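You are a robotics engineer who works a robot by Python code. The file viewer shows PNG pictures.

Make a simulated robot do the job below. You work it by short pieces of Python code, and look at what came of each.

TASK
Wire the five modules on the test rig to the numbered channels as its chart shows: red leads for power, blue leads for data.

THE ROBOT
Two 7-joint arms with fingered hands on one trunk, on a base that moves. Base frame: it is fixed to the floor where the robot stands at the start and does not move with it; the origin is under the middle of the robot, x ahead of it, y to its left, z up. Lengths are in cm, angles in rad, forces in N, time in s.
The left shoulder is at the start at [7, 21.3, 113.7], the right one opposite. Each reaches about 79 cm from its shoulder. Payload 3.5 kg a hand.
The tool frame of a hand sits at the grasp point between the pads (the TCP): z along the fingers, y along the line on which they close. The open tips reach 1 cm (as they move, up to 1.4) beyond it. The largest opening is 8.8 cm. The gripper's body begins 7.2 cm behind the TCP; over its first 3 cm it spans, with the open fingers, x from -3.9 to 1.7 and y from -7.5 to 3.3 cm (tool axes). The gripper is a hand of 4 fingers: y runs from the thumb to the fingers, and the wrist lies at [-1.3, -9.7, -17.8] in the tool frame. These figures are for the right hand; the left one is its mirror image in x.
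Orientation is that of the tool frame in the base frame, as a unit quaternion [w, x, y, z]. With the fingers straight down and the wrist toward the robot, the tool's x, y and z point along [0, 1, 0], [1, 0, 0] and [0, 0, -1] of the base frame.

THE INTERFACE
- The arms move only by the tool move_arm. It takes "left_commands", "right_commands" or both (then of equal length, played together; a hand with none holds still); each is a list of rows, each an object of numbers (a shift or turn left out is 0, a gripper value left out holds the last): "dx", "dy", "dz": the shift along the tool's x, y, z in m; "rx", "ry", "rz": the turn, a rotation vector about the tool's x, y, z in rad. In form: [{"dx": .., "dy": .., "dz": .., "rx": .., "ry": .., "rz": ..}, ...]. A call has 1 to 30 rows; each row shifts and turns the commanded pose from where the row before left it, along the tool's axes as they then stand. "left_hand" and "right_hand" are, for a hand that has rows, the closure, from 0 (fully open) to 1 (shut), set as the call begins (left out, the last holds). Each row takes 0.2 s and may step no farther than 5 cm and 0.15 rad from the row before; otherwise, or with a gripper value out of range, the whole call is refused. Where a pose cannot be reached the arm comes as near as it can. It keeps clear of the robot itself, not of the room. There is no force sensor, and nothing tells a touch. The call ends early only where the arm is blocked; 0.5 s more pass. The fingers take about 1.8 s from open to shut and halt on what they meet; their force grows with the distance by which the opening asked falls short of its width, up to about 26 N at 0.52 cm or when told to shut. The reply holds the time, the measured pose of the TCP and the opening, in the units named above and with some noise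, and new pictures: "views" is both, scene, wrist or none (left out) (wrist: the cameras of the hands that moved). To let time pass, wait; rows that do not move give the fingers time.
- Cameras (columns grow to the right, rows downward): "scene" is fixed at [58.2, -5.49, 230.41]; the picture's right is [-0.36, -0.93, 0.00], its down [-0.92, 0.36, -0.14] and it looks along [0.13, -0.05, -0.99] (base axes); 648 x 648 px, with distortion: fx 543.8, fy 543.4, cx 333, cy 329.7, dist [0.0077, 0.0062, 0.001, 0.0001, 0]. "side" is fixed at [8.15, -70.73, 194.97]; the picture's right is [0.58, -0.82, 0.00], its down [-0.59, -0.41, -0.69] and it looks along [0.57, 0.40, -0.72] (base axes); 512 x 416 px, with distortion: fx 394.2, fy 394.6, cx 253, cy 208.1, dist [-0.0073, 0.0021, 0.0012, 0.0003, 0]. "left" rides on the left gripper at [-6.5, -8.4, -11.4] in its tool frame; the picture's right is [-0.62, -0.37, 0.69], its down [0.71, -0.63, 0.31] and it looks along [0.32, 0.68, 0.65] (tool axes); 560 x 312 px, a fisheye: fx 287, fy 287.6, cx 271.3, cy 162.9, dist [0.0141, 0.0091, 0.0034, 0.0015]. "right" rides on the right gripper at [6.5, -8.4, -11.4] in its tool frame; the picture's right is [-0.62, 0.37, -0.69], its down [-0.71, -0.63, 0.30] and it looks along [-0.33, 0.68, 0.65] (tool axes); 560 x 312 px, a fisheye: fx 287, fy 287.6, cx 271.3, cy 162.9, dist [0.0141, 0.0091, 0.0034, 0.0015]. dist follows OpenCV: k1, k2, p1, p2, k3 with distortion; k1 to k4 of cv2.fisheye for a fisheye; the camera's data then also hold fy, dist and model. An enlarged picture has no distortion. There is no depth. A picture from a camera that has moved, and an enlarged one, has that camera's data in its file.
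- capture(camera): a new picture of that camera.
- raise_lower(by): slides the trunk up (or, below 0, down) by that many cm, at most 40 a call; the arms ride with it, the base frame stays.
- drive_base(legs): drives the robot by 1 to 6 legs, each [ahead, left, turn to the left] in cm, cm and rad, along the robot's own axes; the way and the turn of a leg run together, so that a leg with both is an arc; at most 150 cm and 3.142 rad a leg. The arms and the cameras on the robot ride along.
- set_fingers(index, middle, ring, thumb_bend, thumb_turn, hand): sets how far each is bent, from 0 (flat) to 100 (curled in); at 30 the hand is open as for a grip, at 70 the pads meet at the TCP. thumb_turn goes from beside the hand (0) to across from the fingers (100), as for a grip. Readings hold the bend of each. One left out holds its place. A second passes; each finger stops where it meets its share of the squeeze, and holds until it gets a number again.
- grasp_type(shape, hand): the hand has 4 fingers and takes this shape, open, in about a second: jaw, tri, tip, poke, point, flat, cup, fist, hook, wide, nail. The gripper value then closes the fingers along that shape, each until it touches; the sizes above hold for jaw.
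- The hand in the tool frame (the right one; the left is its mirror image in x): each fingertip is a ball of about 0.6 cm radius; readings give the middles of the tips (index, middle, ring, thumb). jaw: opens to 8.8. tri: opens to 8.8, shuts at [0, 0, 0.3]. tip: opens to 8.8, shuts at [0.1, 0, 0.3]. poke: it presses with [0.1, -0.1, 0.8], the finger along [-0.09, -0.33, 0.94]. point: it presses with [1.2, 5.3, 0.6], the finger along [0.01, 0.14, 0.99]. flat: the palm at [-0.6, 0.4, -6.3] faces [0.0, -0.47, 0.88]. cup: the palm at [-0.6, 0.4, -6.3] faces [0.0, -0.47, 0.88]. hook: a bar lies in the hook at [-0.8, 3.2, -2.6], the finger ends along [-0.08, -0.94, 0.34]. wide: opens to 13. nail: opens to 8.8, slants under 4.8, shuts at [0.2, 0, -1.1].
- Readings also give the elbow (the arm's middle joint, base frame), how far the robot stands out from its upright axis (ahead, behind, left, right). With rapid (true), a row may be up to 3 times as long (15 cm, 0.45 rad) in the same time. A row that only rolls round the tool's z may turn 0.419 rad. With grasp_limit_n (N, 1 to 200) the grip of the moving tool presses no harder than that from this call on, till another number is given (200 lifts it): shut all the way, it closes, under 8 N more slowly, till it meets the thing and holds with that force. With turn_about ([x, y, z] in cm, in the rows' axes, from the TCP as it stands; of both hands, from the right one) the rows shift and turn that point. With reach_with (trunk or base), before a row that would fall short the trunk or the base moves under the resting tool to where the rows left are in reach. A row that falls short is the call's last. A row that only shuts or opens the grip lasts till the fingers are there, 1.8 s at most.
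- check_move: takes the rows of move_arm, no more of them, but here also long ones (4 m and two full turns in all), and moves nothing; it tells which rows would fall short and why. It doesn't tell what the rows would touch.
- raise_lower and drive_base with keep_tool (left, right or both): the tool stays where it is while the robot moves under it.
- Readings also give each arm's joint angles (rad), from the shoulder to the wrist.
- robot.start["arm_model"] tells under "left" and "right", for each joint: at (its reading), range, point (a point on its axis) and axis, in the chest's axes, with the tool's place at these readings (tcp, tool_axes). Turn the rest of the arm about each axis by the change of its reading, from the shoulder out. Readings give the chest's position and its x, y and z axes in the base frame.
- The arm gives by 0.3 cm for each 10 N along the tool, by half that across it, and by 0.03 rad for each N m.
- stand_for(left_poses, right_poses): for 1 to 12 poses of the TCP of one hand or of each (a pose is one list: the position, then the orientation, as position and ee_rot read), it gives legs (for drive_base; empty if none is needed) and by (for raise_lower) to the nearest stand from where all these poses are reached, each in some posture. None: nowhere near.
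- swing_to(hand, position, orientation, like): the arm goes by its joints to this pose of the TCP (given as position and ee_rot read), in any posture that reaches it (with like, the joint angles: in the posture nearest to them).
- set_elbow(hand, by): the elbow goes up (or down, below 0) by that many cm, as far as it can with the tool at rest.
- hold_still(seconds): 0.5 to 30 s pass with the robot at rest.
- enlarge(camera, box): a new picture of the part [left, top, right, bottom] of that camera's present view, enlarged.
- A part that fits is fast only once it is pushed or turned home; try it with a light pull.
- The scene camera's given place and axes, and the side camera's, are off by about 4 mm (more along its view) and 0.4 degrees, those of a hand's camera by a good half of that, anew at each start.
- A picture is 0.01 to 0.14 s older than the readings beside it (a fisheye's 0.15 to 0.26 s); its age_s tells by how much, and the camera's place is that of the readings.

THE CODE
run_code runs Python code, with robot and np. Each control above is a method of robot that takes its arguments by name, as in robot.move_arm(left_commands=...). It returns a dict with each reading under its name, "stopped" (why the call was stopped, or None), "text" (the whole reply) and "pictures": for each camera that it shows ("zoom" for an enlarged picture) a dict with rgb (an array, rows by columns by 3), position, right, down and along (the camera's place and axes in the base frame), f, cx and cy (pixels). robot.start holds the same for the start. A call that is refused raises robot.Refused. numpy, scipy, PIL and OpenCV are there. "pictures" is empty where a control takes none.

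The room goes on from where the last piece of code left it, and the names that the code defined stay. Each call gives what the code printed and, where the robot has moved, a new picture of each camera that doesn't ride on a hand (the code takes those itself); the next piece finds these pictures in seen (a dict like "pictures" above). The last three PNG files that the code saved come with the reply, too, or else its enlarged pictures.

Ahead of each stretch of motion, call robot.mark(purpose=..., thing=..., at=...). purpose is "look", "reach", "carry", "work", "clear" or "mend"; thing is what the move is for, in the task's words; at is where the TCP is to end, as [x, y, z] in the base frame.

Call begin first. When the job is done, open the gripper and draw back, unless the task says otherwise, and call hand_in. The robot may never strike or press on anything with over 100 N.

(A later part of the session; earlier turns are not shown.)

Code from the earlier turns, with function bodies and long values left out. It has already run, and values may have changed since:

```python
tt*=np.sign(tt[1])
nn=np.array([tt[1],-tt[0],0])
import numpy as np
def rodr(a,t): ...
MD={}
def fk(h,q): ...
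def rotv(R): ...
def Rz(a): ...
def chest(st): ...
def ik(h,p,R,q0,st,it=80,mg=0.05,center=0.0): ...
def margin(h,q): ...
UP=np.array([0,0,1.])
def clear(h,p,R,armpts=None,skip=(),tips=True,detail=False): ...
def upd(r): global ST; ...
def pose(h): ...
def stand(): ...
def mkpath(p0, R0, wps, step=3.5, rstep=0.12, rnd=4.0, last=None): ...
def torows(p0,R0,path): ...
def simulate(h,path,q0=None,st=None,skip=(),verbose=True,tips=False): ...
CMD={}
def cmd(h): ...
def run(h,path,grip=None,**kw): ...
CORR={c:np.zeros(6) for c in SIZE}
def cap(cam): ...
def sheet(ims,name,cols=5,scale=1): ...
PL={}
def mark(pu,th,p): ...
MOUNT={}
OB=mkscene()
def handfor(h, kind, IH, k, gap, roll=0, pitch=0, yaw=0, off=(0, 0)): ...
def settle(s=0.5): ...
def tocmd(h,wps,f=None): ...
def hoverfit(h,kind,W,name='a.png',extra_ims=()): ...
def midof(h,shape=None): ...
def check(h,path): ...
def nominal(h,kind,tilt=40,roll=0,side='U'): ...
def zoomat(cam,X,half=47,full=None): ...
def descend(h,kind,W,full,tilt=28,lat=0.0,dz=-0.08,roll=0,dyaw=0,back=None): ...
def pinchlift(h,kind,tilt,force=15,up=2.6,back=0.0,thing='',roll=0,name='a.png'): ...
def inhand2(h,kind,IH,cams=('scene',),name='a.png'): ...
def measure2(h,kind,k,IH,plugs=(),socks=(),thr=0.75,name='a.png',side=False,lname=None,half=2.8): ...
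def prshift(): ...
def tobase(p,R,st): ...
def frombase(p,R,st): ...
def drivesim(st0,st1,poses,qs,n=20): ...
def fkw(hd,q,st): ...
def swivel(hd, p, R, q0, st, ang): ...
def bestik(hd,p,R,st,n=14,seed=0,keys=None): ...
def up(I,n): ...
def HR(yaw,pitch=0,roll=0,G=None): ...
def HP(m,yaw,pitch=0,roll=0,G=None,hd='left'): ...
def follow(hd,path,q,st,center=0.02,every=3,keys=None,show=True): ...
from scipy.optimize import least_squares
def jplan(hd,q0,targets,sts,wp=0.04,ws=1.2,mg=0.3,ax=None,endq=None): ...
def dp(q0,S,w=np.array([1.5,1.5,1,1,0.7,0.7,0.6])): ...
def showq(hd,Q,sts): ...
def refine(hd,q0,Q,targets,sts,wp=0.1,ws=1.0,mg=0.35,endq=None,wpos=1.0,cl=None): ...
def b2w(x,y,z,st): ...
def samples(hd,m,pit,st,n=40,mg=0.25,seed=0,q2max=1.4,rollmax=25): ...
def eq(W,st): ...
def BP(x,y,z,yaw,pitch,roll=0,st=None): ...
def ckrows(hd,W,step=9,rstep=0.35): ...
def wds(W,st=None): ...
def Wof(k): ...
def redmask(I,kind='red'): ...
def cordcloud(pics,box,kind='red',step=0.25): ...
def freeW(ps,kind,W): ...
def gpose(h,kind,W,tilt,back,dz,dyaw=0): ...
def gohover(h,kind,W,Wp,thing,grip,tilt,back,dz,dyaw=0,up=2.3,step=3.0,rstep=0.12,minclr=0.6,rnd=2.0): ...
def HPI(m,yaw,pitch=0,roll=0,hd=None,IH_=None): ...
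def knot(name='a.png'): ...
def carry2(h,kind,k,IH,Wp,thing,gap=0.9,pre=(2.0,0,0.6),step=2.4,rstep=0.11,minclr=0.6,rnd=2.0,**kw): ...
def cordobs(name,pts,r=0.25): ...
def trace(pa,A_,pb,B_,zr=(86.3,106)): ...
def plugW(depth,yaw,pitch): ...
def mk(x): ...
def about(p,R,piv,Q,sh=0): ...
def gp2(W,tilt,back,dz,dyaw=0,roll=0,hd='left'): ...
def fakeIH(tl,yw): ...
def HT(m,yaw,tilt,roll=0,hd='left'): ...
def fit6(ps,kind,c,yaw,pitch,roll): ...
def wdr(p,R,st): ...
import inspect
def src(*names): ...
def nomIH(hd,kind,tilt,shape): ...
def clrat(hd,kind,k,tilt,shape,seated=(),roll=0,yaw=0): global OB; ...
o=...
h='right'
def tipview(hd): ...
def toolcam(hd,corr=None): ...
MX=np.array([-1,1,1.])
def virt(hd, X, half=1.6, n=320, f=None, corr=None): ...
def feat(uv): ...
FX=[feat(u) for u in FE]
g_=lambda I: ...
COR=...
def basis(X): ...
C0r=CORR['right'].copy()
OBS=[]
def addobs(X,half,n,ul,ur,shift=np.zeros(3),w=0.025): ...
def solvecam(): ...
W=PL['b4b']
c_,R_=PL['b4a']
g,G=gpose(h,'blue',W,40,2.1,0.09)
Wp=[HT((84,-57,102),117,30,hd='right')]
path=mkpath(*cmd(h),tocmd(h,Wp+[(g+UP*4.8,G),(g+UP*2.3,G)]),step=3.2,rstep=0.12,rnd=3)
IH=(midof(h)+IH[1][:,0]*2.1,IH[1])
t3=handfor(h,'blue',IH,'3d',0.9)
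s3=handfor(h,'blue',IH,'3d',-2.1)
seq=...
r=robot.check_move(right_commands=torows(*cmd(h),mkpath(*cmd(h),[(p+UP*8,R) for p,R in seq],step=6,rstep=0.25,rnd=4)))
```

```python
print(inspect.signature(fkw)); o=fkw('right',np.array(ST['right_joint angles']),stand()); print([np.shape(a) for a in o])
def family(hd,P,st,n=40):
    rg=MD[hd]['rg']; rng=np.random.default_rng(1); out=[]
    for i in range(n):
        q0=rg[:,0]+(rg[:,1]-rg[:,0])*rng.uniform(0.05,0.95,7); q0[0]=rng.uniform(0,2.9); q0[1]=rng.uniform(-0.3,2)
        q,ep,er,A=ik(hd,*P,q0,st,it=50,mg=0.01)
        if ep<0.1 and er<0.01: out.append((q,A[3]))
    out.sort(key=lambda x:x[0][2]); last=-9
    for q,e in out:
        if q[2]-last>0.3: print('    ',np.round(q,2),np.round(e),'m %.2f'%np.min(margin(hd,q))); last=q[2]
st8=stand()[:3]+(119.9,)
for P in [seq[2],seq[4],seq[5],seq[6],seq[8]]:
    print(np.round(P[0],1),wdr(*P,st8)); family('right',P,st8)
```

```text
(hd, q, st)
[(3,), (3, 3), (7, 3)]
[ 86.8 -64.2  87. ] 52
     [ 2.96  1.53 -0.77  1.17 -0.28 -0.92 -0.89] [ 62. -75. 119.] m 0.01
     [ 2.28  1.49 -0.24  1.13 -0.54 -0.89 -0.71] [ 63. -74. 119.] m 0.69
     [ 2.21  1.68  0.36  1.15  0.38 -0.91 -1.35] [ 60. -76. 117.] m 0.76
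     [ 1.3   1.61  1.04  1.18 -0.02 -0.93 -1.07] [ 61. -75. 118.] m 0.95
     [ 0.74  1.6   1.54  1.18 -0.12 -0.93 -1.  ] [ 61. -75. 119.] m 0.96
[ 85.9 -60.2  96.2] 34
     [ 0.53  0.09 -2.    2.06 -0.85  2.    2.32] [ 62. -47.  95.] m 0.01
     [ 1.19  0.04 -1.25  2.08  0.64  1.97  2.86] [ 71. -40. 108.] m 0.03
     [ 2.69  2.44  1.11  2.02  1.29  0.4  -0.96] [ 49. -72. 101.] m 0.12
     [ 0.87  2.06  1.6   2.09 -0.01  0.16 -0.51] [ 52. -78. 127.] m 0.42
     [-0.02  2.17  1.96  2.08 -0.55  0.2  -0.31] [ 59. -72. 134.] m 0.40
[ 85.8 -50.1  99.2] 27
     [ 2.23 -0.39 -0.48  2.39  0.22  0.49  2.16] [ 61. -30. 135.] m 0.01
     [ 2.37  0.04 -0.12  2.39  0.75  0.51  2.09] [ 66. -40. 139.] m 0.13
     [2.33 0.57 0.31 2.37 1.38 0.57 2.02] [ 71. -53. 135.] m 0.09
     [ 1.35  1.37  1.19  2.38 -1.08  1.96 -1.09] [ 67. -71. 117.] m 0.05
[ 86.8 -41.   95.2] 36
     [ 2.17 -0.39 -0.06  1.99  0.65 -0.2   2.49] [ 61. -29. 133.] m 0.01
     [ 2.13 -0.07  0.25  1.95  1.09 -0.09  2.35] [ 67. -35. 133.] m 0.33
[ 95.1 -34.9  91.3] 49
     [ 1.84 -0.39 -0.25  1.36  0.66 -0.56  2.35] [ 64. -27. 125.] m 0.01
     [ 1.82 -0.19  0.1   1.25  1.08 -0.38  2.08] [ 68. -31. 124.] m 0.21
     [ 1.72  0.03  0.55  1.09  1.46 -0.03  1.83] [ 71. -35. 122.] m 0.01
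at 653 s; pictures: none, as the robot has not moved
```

```python
def fkj(hd,q,st):
    M=MD[hd]; R=np.eye(3); t=np.zeros(3); A=[];P=[]
    for i in range(7):
        a=R@M['ax'][i]; p=R@M['pt'][i]+t; A.append(a); P.append(p); Q=rodr(a,q[i]-M['at'][i]); R=Q@R; t=Q@(t-p)+p
    c,C=chest(st); x=R@M['tcp']+t; A=np.array(A); P=np.array(P); J=np.r_[C@np.cross(A,x-P).T/20,C@A.T]
    return c+C@x,C@R@M['R'],J,c+P@C.T
def proj_ik(hd,q,P,st,it=8):
    for _ in range(it):
        p,R,J,A=fkj(hd,q,st); e=np.r_[(P[0]-p)/20,rotv(P[1]@R.T)]
        if np.abs(e).max()<5e-4: return q,J,A
        q=q+J.T@np.linalg.solve(J@J.T+1e-4*np.eye(6),e*min(1,0.3/np.abs(e).max()))
    return None
def selfm(hd,q,P,st,ds=0.1,lim=-0.25):
    r=proj_ik(hd,q,P,st,25)
    if r is None: return []
    out=[(r[0],r[2][3])]
    for sg in(1,-1):
        q,J,_=r; v=np.linalg.svd(J)[2][-1]*sg; L=[]
        for i in range(70):
            r2=proj_ik(hd,q+v*ds,P,st)
            if r2 is None: break
            q,J,A=r2; w=np.linalg.svd(J)[2][-1]; v=w*np.sign(w@v)
            if np.min(margin(hd,q))<lim: break
            L.append((q,A[3]))
        out=out+L if sg==1 else L[::-1]+out
    return out
def branch(hd,path,q,st,verbose=True):
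    ms=[]
    for P in path:
        F=selfm(hd,q,P,st)
        if not F: print('lost'); return -9,q
        m=np.array([np.min(margin(hd,x[0])) for x in F]); sc=np.minimum(m,0.5)-0.05*np.array([np.linalg.norm(x[0]-q) for x in F]); i=sc.argmax(); dq=np.abs(F[i][0]-q).max(); q=F[i][0]; ms.append(m.max())
        if verbose: print(np.round(P[0],1),'yaw %.0f'%np.degrees(np.arctan2(*(P[1]@np.array([0,1.,0]))[1::-1])+(np.pi/2 if hd=='right' else -np.pi/2)),wdr(*P,st),'m %.2f'%m[i],'n',(m>0).sum(),'dq %.2f'%dq,np.round(q,2),np.round(F[i][1]))
    return min(ms),q
print(np.round(fkj('right',np.array(ST['right_joint angles']),stand())[0],1),pose('right')[0])
V3=[(g+UP*3,G),HPI((88,-59,95),78),HPI((88.5,-50,96),52),HPI((88.5,-42,95.5),35),HPI((89,-36.5,94),10),(t3[0]-nn*1.5+UP*0.8,t3[1]),t3,s3]
pth=mkpath(g,G,V3,step=4,rstep=0.2,rnd=2)
branch('right',([(g,G)]+pth)[::-1],np.array([1.82,-0.19,0.1,1.25,1.08,-0.38,2.08]),st8)
for z in(113.6,124,127.9): print(z,branch('right',([(g,G)]+pth)[::-1],np.array([1.82,-0.19,0.1,1.25,1.08,-0.38,2.08]),stand()[:3]+(z,),False))
```

```text
[ 74.  -26.  118.2] [ 74.06 -25.97 118.06]
[ 95.1 -34.9  91.3] yaw -5 49 m 0.28 n 16 dq 0.11 [ 1.8  -0.13  0.21  1.21  1.19 -0.3   2.01] [ 69. -32. 124.]
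[ 93.8 -34.8  91.3] yaw -5 48 m 0.27 n 14 dq 0.07 [ 1.83 -0.13  0.24  1.28  1.2  -0.29  2.05] [ 69. -32. 125.]
[ 91.4 -34.6  91.8] yaw -4 46 m 0.24 n 12 dq 0.13 [ 1.88 -0.13  0.29  1.41  1.22 -0.25  2.13] [ 68. -32. 126.]
[ 89.4 -35.9  93.5] yaw 5 40 m 0.29 n 12 dq 0.33 [ 2.03 -0.11  0.28  1.74  1.12 -0.09  2.21] [ 67. -33. 131.]
[ 88.7 -37.9  94.6] yaw 16 36 m 0.36 n 13 dq 0.26 [2.11 0.   0.3  1.97 1.11 0.18 2.17] [ 68. -36. 133.]
[ 88.5 -40.3  95.2] yaw 27 33 m 0.38 n 16 dq 0.28 [2.17 0.15 0.26 2.13 1.07 0.46 2.03] [ 70. -41. 134.]
[ 88.3 -43.3  95.7] yaw 37 30 m 0.28 n 23 dq 0.46 [2.2  0.61 0.38 2.23 1.18 0.79 1.64] [ 72. -53. 132.]
[ 88.4 -47.   96. ] yaw 45 29 m 0.24 n 59 dq 0.86 [2.32 1.25 0.47 2.28 1.01 0.97 0.78] [ 67. -70. 125.]
[ 88.3 -50.7  96.1] yaw 54 30 m 0.26 n 41 dq 0.99 [ 2.48  1.95  0.64  2.25  0.86  0.87 -0.21] [ 56. -76. 111.]
[ 88.2 -54.4  95.7] yaw 64 33 m 0.37 n 53 dq 0.45 [ 2.46  2.19  0.84  2.14  0.88  0.57 -0.66] [ 51. -76. 107.]
[ 88.  -58.   95.3] yaw 75 36 m 0.51 n 56 dq 0.57 [ 1.88  2.05  1.11  1.99  0.54  0.16 -0.76] [ 50. -79. 115.]
[ 87.7 -60.2  94.2] yaw 86 40 m 0.54 n 57 dq 0.29 [ 1.86  2.03  1.11  1.81  0.54 -0.13 -0.95] [ 51. -79. 116.]
[ 87.4 -61.6  92.7] yaw 96 44 m 0.62 n 58 dq 0.26 [ 1.84  1.95  1.07  1.63  0.55 -0.39 -1.11] [ 53. -79. 116.]
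[ 87.1 -63.   91.3] yaw 107 48 m 0.74 n 59 dq 0.26 [ 1.8   1.83  1.    1.42  0.54 -0.65 -1.27] [ 56. -78. 117.]
[ 86.8 -64.2  89.1] yaw 116 51 m 0.88 n 49 dq 0.25 [ 1.78  1.68  0.82  1.2   0.41 -0.91 -1.34] [ 60. -76. 118.]
[ 86.8 -64.2  87. ] yaw 116 52 m 0.93 n 49 dq 0.27 [ 1.82  1.63  0.61  1.18  0.14 -0.93 -1.18] [ 60. -76. 118.]
113.6 (np.float64(0.17167612748820238), array([ 1.91,  1.73,  0.99,  1.21,  0.83, -0.84, -1.55]))
124 (np.float64(0.2578882348425935), array([ 0.98,  1.36,  0.83,  0.84, -0.92, -0.85, -0.43]))
127.9 (np.float64(0.24176696182017823), array([ 0.52,  1.22,  1.35,  0.59, -0.89, -0.96, -0.44]))
at 653 s; pictures: none, as the robot has not moved
```

```python
def ckp(hd,path,dz=0): 
    return robot.check_move(**{hd+'_commands':torows(*cmd(hd),[(p+UP*dz,R) for p,R in path][:30])})['text'].split('\n')[0][:200]
app=mkpath(*cmd(h),seq[:3],step=8,rstep=0.3,rnd=3)
for dz in(3,4,5,6,7,8,10,12):
    print(dz,len(app),len(app+pth),ckp(h,app+pth,dz))
```

```text
3 9 24 right hand would fall short: row 9 (row 9: joint 1 at its end (1 is at the shoulder); short by 0.4 cm and 0.0 rad; another posture of the arm reaches the last pose; with reach_with the robot looks for
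4 9 24 every row is in reach
5 9 24 every row is in reach
6 9 24 every row is in reach
7 9 24 every row is in reach
8 9 24 every row is in reach
10 9 24 every row is in reach
12 9 24 every row is in reach
at 653 s; pictures: scene, side
```

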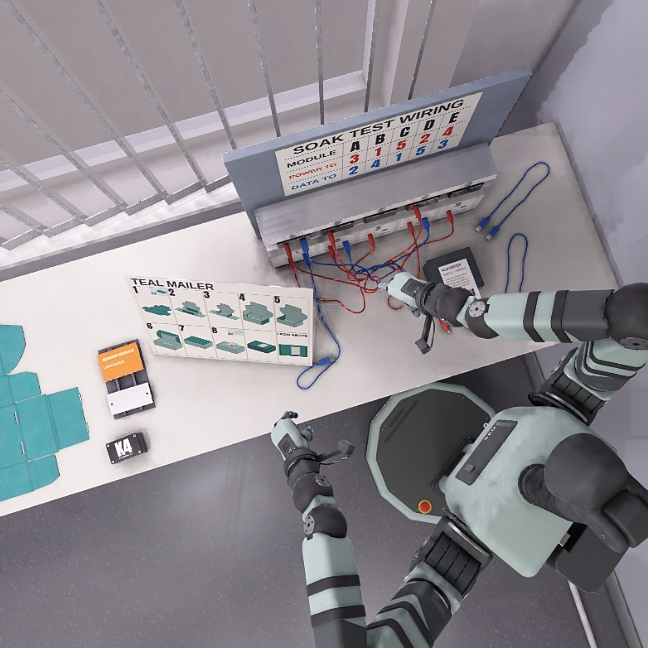

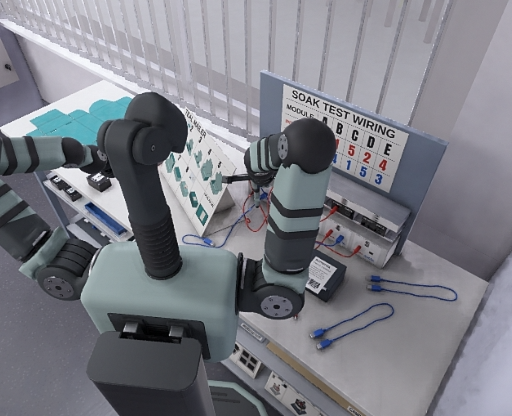

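```python
mark('reach','blue lead for 3 DATA',g)
upd(robot.raise_lower(by=-6)); CMD.pop('left',None); CMD.pop('right',None); print(stand(),cmd(h)[0])
W2,full=gohover(h,'blue',W,[HT((84,-57,101),117,30,hd='right')],'blue lead for 3 DATA',0.745,40,2.1,0.09,step=3.2,rnd=3)
print(ST['right_joint angles'],ST['right_elbow'],ST['right_fingertips'])
```

```text
(28.97, -35.19, 0.515, 121.98) [ 73.9  -26.04 112.08]
grasp clr {'table': 1.0, 'rig': 4.1, 'twin': 0.7}
right 17 rows; worst clr (2.93, 'twin', 16) min margin 0.10 max err 0.00 q [ 1.58  1.63  0.82  1.18  0.09 -0.93 -1.14] elbow [ 60.59 -75.64 120.09]
every row is in reach
right t=659.1 at [ 86.94 -64.06  89.02] err [ 0.12  0.15 -0.24] rot err deg [0.02 0.12 0.07] open 2.14
fit n [60] med|r| 0.003 inl 1.00
camera shift [-0.11 -0.11 -0.06] prior [-0.05 -0.06 -0.06] dyaw -0.0 tips in plug frame [array([-2.05, -1.95,  2.12]), array([-2.05,  1.52,  2.06])]
[2.491, 1.726, 0.257, 1.119, 0.653, -0.86, -1.536] [59.69, -75.61, 117.17] [[0.03, 1.77, 0.31], [-0.65, -0.29, -3.82], [-2.13, -0.62, -4.61], [-0.02, -1.7, 0.36]]
at 660 s; pictures: scene, side, a.png
```

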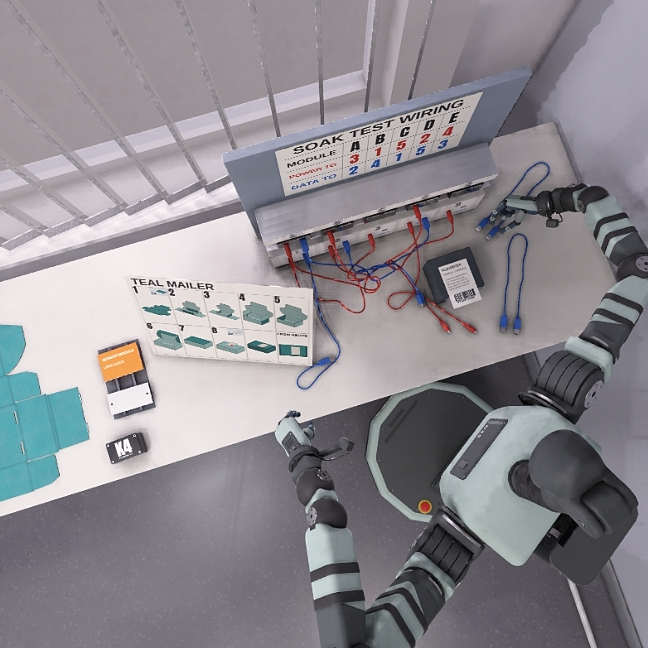

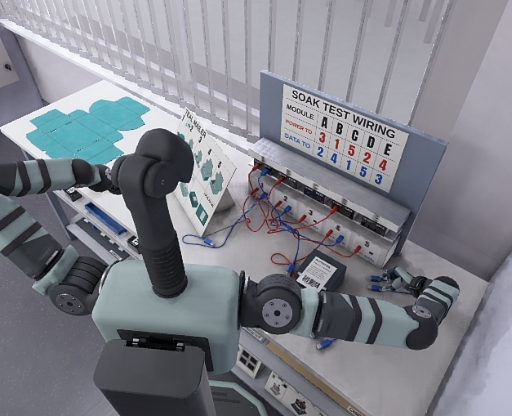

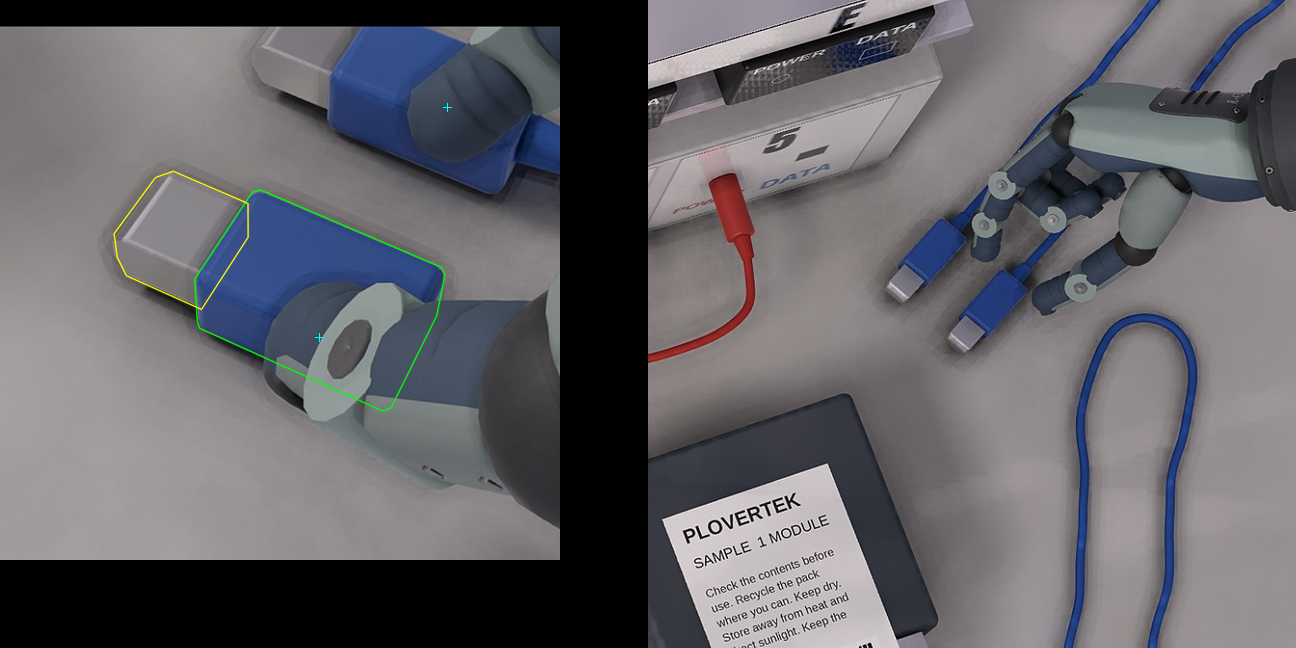

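```python
fl=cap('left'); fr=cap('right'); A=[];B=[]
TI=[np.array([-0.03,1.55,0.36]),np.array([-0.03,-1.6,0.3])]
for X,sg in zip(TI,(1,-1)):
    A.append(virt('left',X,1.5,400,fl)[0]); B.append(virt('right',X+np.array([0,sg*0.14,0]),1.5,400,fr)[0])
for I in A+B:
    for t in range(0,400,40): I[t,::4]=(255,255,0); I[::4,t]=(255,255,0)
sheet([g_(i) for i in A+B],'a.png',2); print(ST['left_opening'],ST['right_opening'],ST['left_bend'],ST['right_bend'])
```

```text
1.86 2.14 [60.0, 93.0, 95.0, 61.0, 100.0] [59.0, 93.0, 95.0, 61.0, 100.0]
at 660 s; pictures: a.png
```

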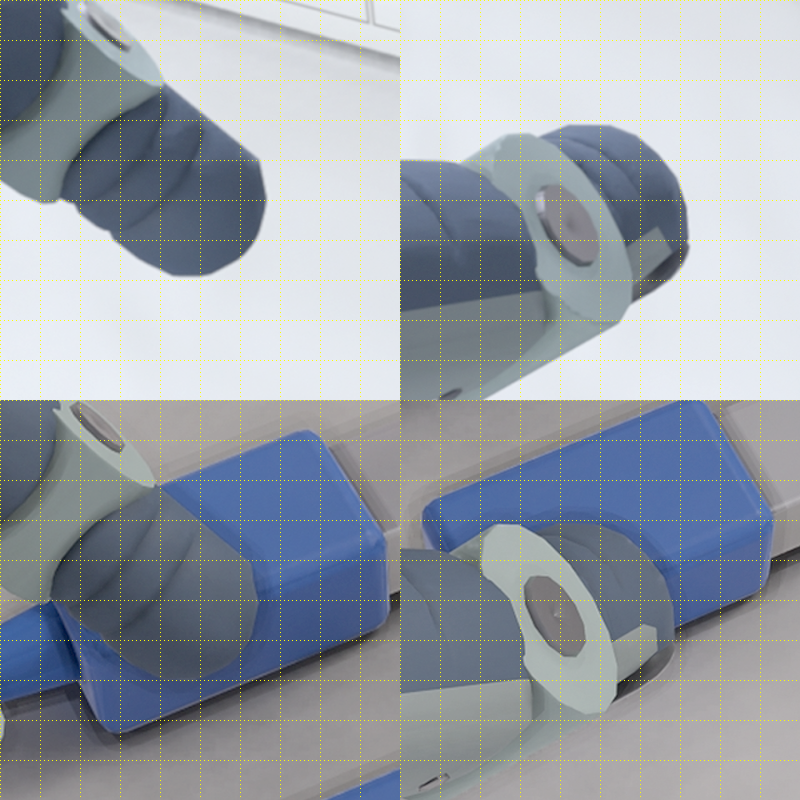

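```python
addobs(TI[0],1.5,400,(200,200),(192,203),shift=np.array([0,0.14,0]),w=0.035); addobs(TI[1],1.5,400,(200,200),(187,196),shift=np.array([0,-0.14,0]),w=0.035)
CORR['right']=solvecam()
W2,full=hoverfit(h,'blue',W,name=None)
g,G=descend(h,'blue',W2,full,tilt=40,dz=0.09,back=2.1); settle()
W3,full=hoverfit(h,'blue',W2,extra_ims=[zoomat('scene',W[0],54)['rgb']])
```

```text
[ 0.26  0.03 -0.03] [-0.31 -0.03  0.06] [[-0.3 -0.2  0.3]
 [ 0.  -0.  -0. ]
 [ 0.7  1.9  0.1]
 [ 1.1 -1.  -0.4]
 [-0.4 -0.7  0.2]
 [-0.3 -0.7  0.1]
 [-1.2  0.6 -0.3]]
fit n [60] med|r| 0.003 inl 1.00
camera shift [-0.06 -0.13 -0.07] prior [-0.05 -0.06 -0.06] dyaw -0.2 tips in plug frame [array([-2.09, -1.99,  2.11]), array([-2.1 ,  1.48,  2.05])]
clr {'table': 1.0, 'rig': 4.1, 'twin': 0.7}
right t=661.1 at [ 86.65 -64.1   87.11] err [ 0.03  0.2  -0.1 ] rot err deg [0.35 0.34 0.12] open 2.14
fit n [76] med|r| 0.004 inl 0.99
camera shift [ 0.15 -0.13 -0.01] prior [ 0.05 -0.03  0.04] dyaw 0.0 tips in plug frame [array([-1.98, -1.71,  0.06]), array([-1.99,  1.76, -0.01])]
at 662 s; pictures: scene, side, a.png
```

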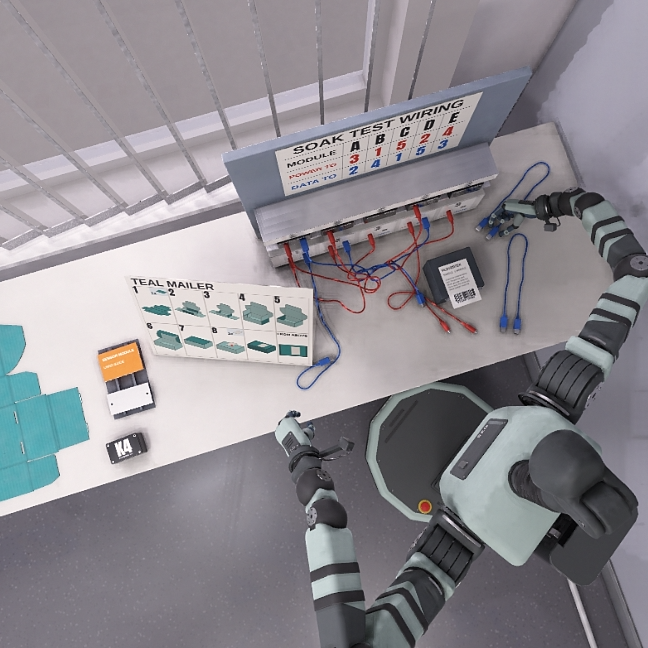

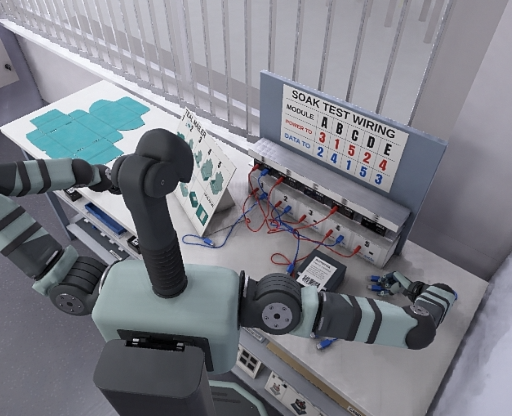

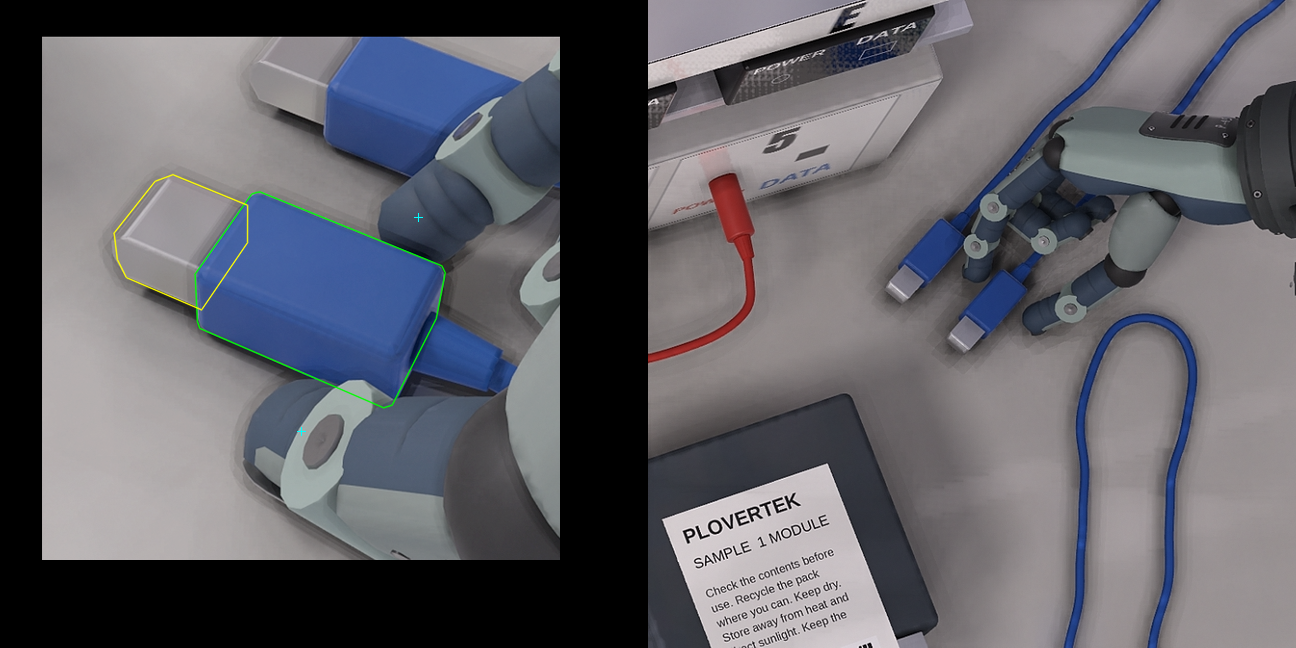

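```python
pinchlift_thing='blue lead for 3 DATA'
IH=pinchlift(h,'blue',40,force=16,up=2.6,thing=pinchlift_thing)
IH=inhand2(h,'blue',IH,cams=('scene','side')); OB.pop('twin',None)
print(ST['right_opening'],ST['right_joint angles'])
```

```text
open 1.12 tips [0.09, 1.26, 0.42] [-0.02, -1.23, 0.28] None
right t=664.2 at [ 86.7  -64.25  89.72] err [ 0.08  0.05 -0.09] rot err deg [0.35 0.34 0.12] open 1.08
fit n [54] med|r| 0.005 inl 1.00
in hand: pinch at [-2.01 -0.04  0.15] tilt 41.0 yaw -0.1 roll -0.1 bias 0.002
fit n [52, 64, 37] med|r| 0.014 inl 0.88
in hand: pinch at [-1.95 -0.13  0.04] tilt 40.5 yaw 0.3 roll -0.3 bias 0.002
1.08 [2.419, 1.737, 0.36, 1.126, 0.695, -0.86, -1.56]
at 665 s; pictures: scene, side, a.png
```

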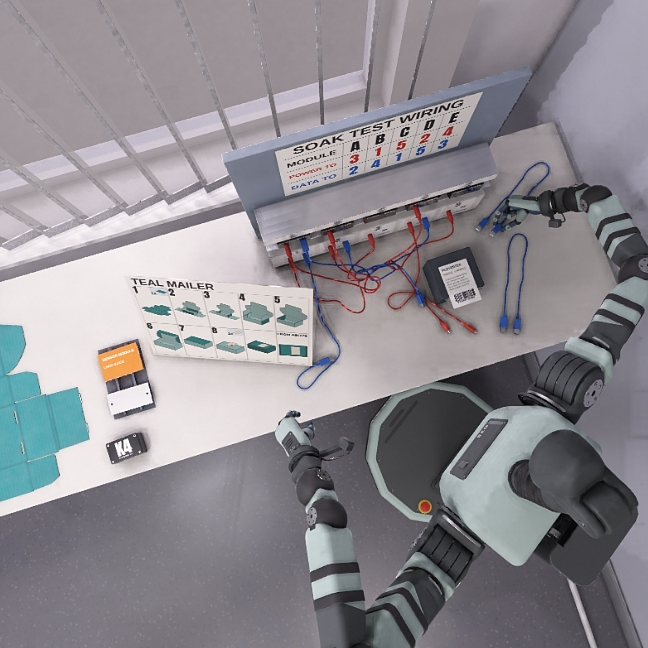

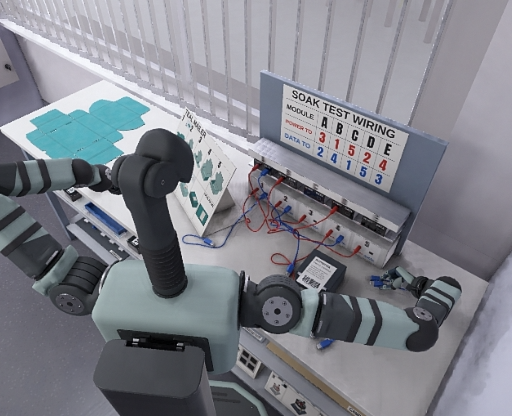

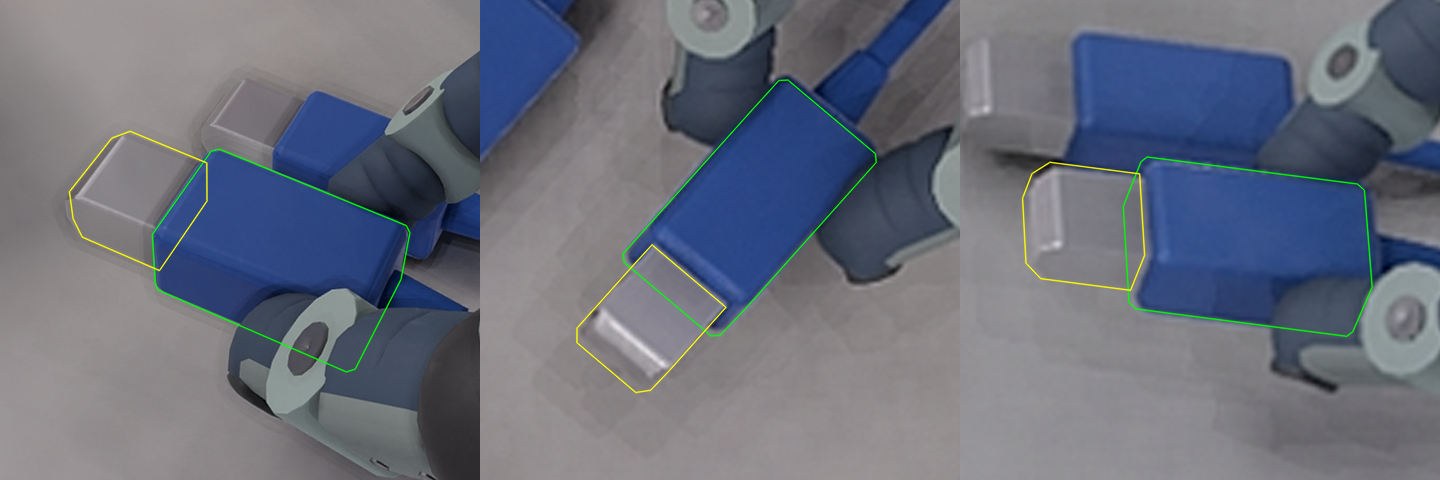

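```python
ps=[zoomat('scene',np.array([89,-37,94.]),60),zoomat('side',np.array([89,-37,94.]),55)]
sheet([up(p['rgb'],950) for p in ps],'a.png',2)
for kind in('red','blue'):
    X=cordcloud(ps,[(82,96),(-50,-26),(86.2,104)],kind,0.25)
    for y in np.arange(-48,-26,2.0):
        Y=X[np.abs(X[:,1]-y)<0.13]
        if len(Y):
            from scipy.cluster.hierarchy import fclusterdata
            lab=fclusterdata(Y,0.6,'distance') if len(Y)>1 else np.array([1])
            print(kind,y,[tuple(np.round(Y[lab==l].mean(0)[[0,2]],1).tolist()) for l in set(lab)])
```

```text
red -48.0 [(88.8, 90.7)]
red -46.0 [(89.1, 90.3)]
red -44.0 [(86.9, 99.6), (89.4, 90.2)]
red -42.0 [(94.8, 102.8), (94.7, 91.2), (91.1, 93.4)]
red -40.0 [(86.6, 93.6), (90.5, 86.6), (89.0, 87.2), (90.2, 89.7), (88.8, 91.2), (93.1, 99.0), (89.2, 101.2)]
red -38.0 [(89.5, 89.6), (87.5, 91.7), (82.7, 97.1), (85.1, 101.3), (87.0, 100.1), (88.0, 99.3)]
red -36.0 [(86.1, 92.4), (89.2, 89.0), (85.5, 103.8), (85.8, 98.8), (87.8, 97.3)]
red -34.0 [(88.9, 88.3), (87.8, 95.3), (84.5, 97.2), (84.5, 98.0), (83.3, 95.7), (84.9, 93.2), (84.4, 100.6), (86.8, 100.2)]
red -32.0 [(83.6, 100.3), (87.0, 97.0), (87.1, 93.4)]
red -30.0 [(92.6, 90.3), (93.3, 87.0)]
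red -28.0 [(86.2, 96.1), (83.2, 93.7), (85.2, 92.0), (92.2, 89.7)]
blue -46.0 [(94.3, 91.1)]
blue -44.0 [(89.8, 91.0)]
blue -42.0 [(89.0, 91.0)]
blue -36.0 [(83.4, 90.7), (87.8, 91.7)]
blue -34.0 [(87.5, 89.1), (87.5, 86.6), (87.2, 87.4), (86.0, 93.3), (87.5, 91.7), (84.0, 96.8), (83.5, 97.7)]
blue -32.0 [(87.0, 92.0), (84.3, 96.7), (84.5, 95.0)]
blue -30.0 [(87.6, 92.3), (83.6, 98.2), (84.1, 95.2)]
blue -28.0 [(87.5, 93.1), (88.4, 89.5), (87.5, 90.7), (86.0, 100.5), (83.2, 99.2), (82.8, 101.4), (82.8, 102.2), (82.5, 103.0)]
at 665 s; pictures: a.png
```

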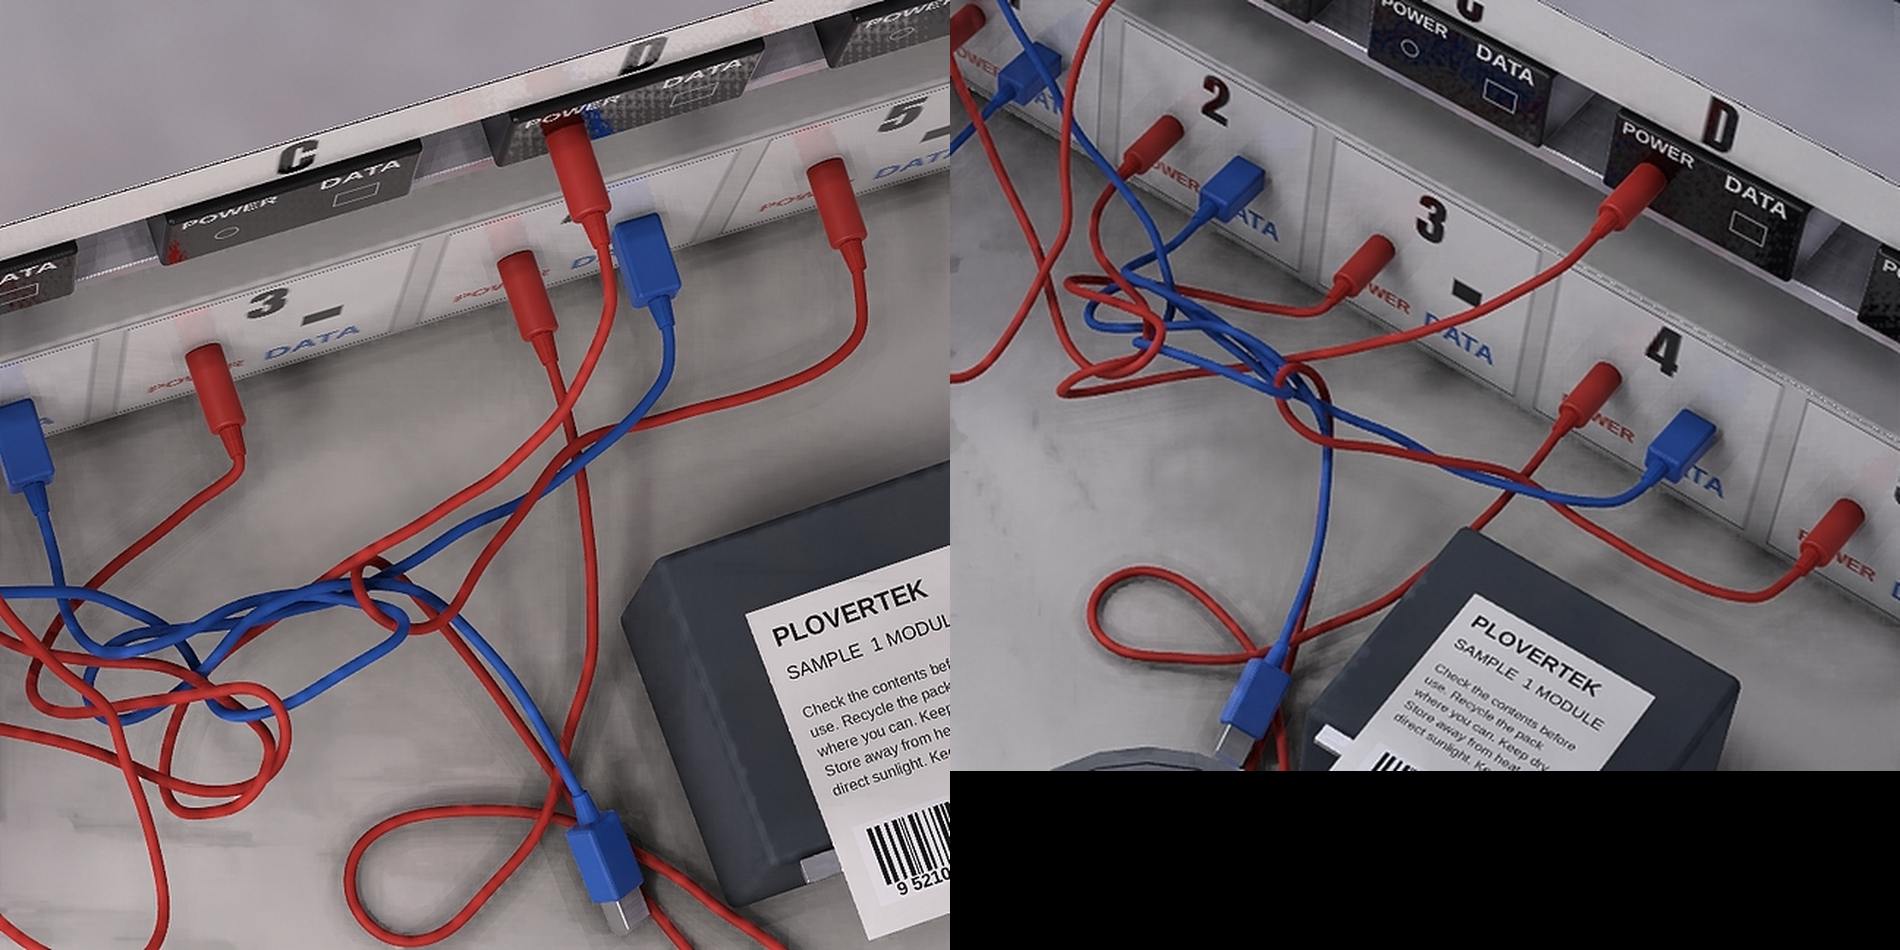

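```python
cordobs('R2',[(92,-41.8,102.6),(90.3,-41.2,102.1),(89.2,-40,101.2),(88,-38,99.3),(87.8,-36,97.3),(87.8,-34,95.3),(87.1,-32,93.4),(85.2,-28,92)])
cordobs('R3',[(91,-52.6,91),(89,-51,90.8),(88.8,-48,90.7),(89.4,-44,90.2),(88.8,-40,91.2),(87.5,-38,91.7),(86.1,-36,92.4),(85.5,-34.3,93)])
cordobs('B2',[(92,-45.9,91.1),(89.8,-44,91),(89,-42,91),(87.8,-36,91.7),(87,-32,92),(87.5,-28,92.5)])
t3=handfor(h,'blue',IH,'3d',0.9)
Wp=[HPI((87.8,-60,94),82),HPI((88.5,-51,95.8),54),HPI((88.5,-43,95.6),34),HPI((89.8,-38.3,94.4),10)]
b=(t3[0]-nn*0.6-tt*0.8+UP*1.0,t3[1])
path=mkpath(*cmd(h),tocmd(h,Wp+[b,t3]),step=2.0,rstep=0.1,rnd=2)
for P in path:
    c=clear(h,*P,detail=True); k=sorted(c,key=c.get)[:3]; print(np.round(P[0],1),[(a,c[a]) for a in k])
print(len(path),check(h,path+[(path[-1][0]+nn*3,path[-1][1])]))
```

```text
[ 86.7 -63.9  90.2] [('table', 3.2), ('rig', 4.2)]
[ 86.9 -63.3  90.9] [('rig', 3.9), ('table', 4.0)]
[ 87.1 -62.6  91.7] [('rig', 3.6), ('table', 4.7)]
[ 87.3 -62.   92.4] [('rig', 3.4), ('table', 5.4), ('rigtop', 5.7)]
[ 87.5 -61.3  93.1] [('rig', 3.2), ('rigtop', 5.3)]
[ 87.7 -60.6  93.9] [('rig', 3.1), ('rigtop', 4.9)]
[ 87.8 -59.4  94.4] [('rig', 3.2), ('rigtop', 4.6), ('printer', 5.4)]
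[ 87.9 -57.7  94.8] [('rig', 3.4), ('printer', 4.1), ('rigtop', 4.6)]
[ 88.1 -55.9  95.2] [('printer', 3.1), ('rig', 3.7), ('plug5p', 4.4)]
[ 88.2 -54.1  95.5] [('printer', 3.0), ('plug5p', 3.8), ('rig', 4.1)]
[ 88.3 -52.2  95.9] [('printer', 3.3), ('plug5p', 3.8), ('cordR3_0', 4.0)]
[ 88.3 -50.3  96. ] [('printer', 3.4), ('plug5p', 4.1), ('cordR3_0', 4.2)]
[ 88.3 -48.3  96. ] [('printer', 3.3), ('cordR3_1', 4.3), ('cordR3_2', 4.4)]
[ 88.3 -46.4  96. ] [('printer', 3.2), ('plug4d', 4.3), ('cordR3_1', 4.3)]
[ 88.3 -44.4  95.9] [('printer', 3.0), ('cordB2_0', 4.0), ('cordB2_1', 4.0)]
[ 88.5 -42.7  95.7] [('printer', 2.7), ('cordR2_2', 2.9), ('cordR2_3', 2.9)]
[ 88.8 -41.5  95.5] [('cordR2_3', 1.7), ('cordR2_2', 1.8), ('printer', 2.5)]
[ 89.1 -40.4  95.2] [('cordR2_3', 0.8), ('cordR2_2', 1.1), ('cordR2_4', 1.5)]
[ 89.4 -39.3  94.9] [('cordR2_3', -0.2), ('cordR2_4', 0.1), ('cordR2_2', 0.8)]
[ 89.8 -38.2  94.4] [('cordR2_4', -1.0), ('cordR2_3', -0.4), ('cordR2_5', 1.2)]
[ 90.5 -37.1  93.6] [('cordR2_4', -0.2), ('cordR2_3', 0.1), ('cordR2_2', 0.2)]
[ 91.3 -35.9  92.7] [('cordR2_3', -0.7), ('cordR2_4', 0.1), ('cordR2_2', 0.5)]
[ 91.9 -35.2  91.9] [('cordR2_3', -1.1), ('cordR2_4', -1.1), ('cordR3_5', 0.0)]
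[ 92.2 -34.8  91.4] [('cordR2_4', -1.0), ('cordR2_3', -0.7), ('cordB2_2', -0.3)]
24 every row is in reach
at 665 s; pictures: scene, side
```

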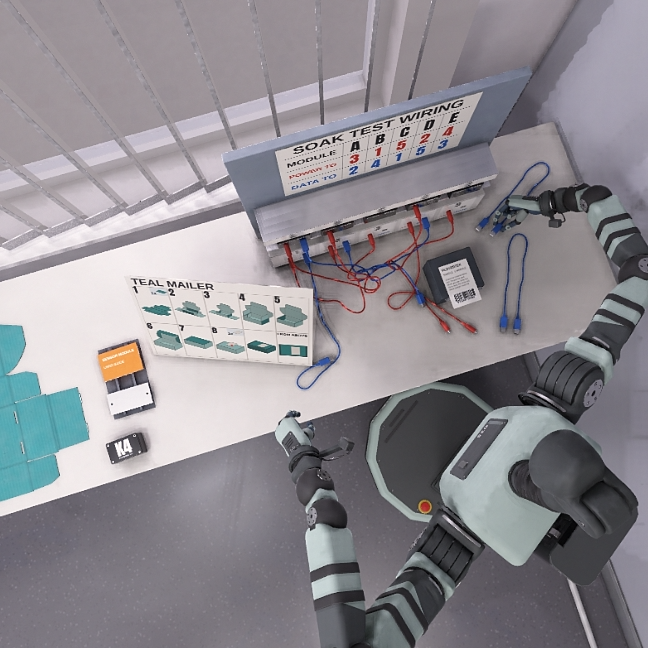

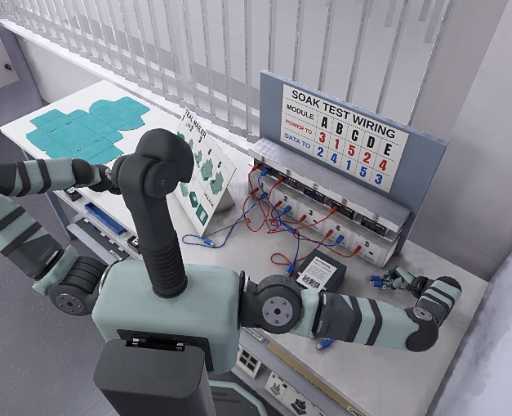

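```python
mark('carry','blue lead for 3 DATA',t3[0]); run(h,path); settle()
print(ST['right_joint angles'],ST['right_opening'])
f=cap(h); sheet([up(f['rgb'],1000),up(zoomat('scene',np.array([89,-42,92.]),70)['rgb'],700)],'b.png',2)
KM=dict(plugs=['3p','4p','4d'],socks=['3d'],thr=0.6)
M=measure2(h,'blue','3d',IH,**KM)
```

```text
right t=671.5 at [ 92.34 -34.68  91.22] err [ 0.13  0.13 -0.23] rot err deg [0.02 0.19 0.29] open 1.04
[1.792, -0.115, 0.297, 1.314, 1.244, -0.213, 2.11] 1.04
loc2 [('3p', 64, 0.016), ('4p', 61, 0.017), ('4d', 63, 0.015), ('3d', array([-0.01,  0.02]))] shift [ 0.2  -0.1   0.13] rot [ 0.27 -0.15 -0.03]
wrist tip vs 3d : depth -0.78 left 0.26 up -0.32 | yaw 10.0 pitch -2.8 roll 0.2 | face gap 2.06
fit n [63, 58] med|r| 0.010 inl 0.96
in hand: pinch at [-1.98  0.02  0.22] tilt 44.8 yaw -8.7 roll -1.8 bias -0.001
both  tip vs 3d : depth -0.75 left 0.19 up -0.42 | yaw 9.1 pitch -3.9 roll -1.3 | face gap 2.03
at 672 s; pictures: scene, side, b.png, a.png
```

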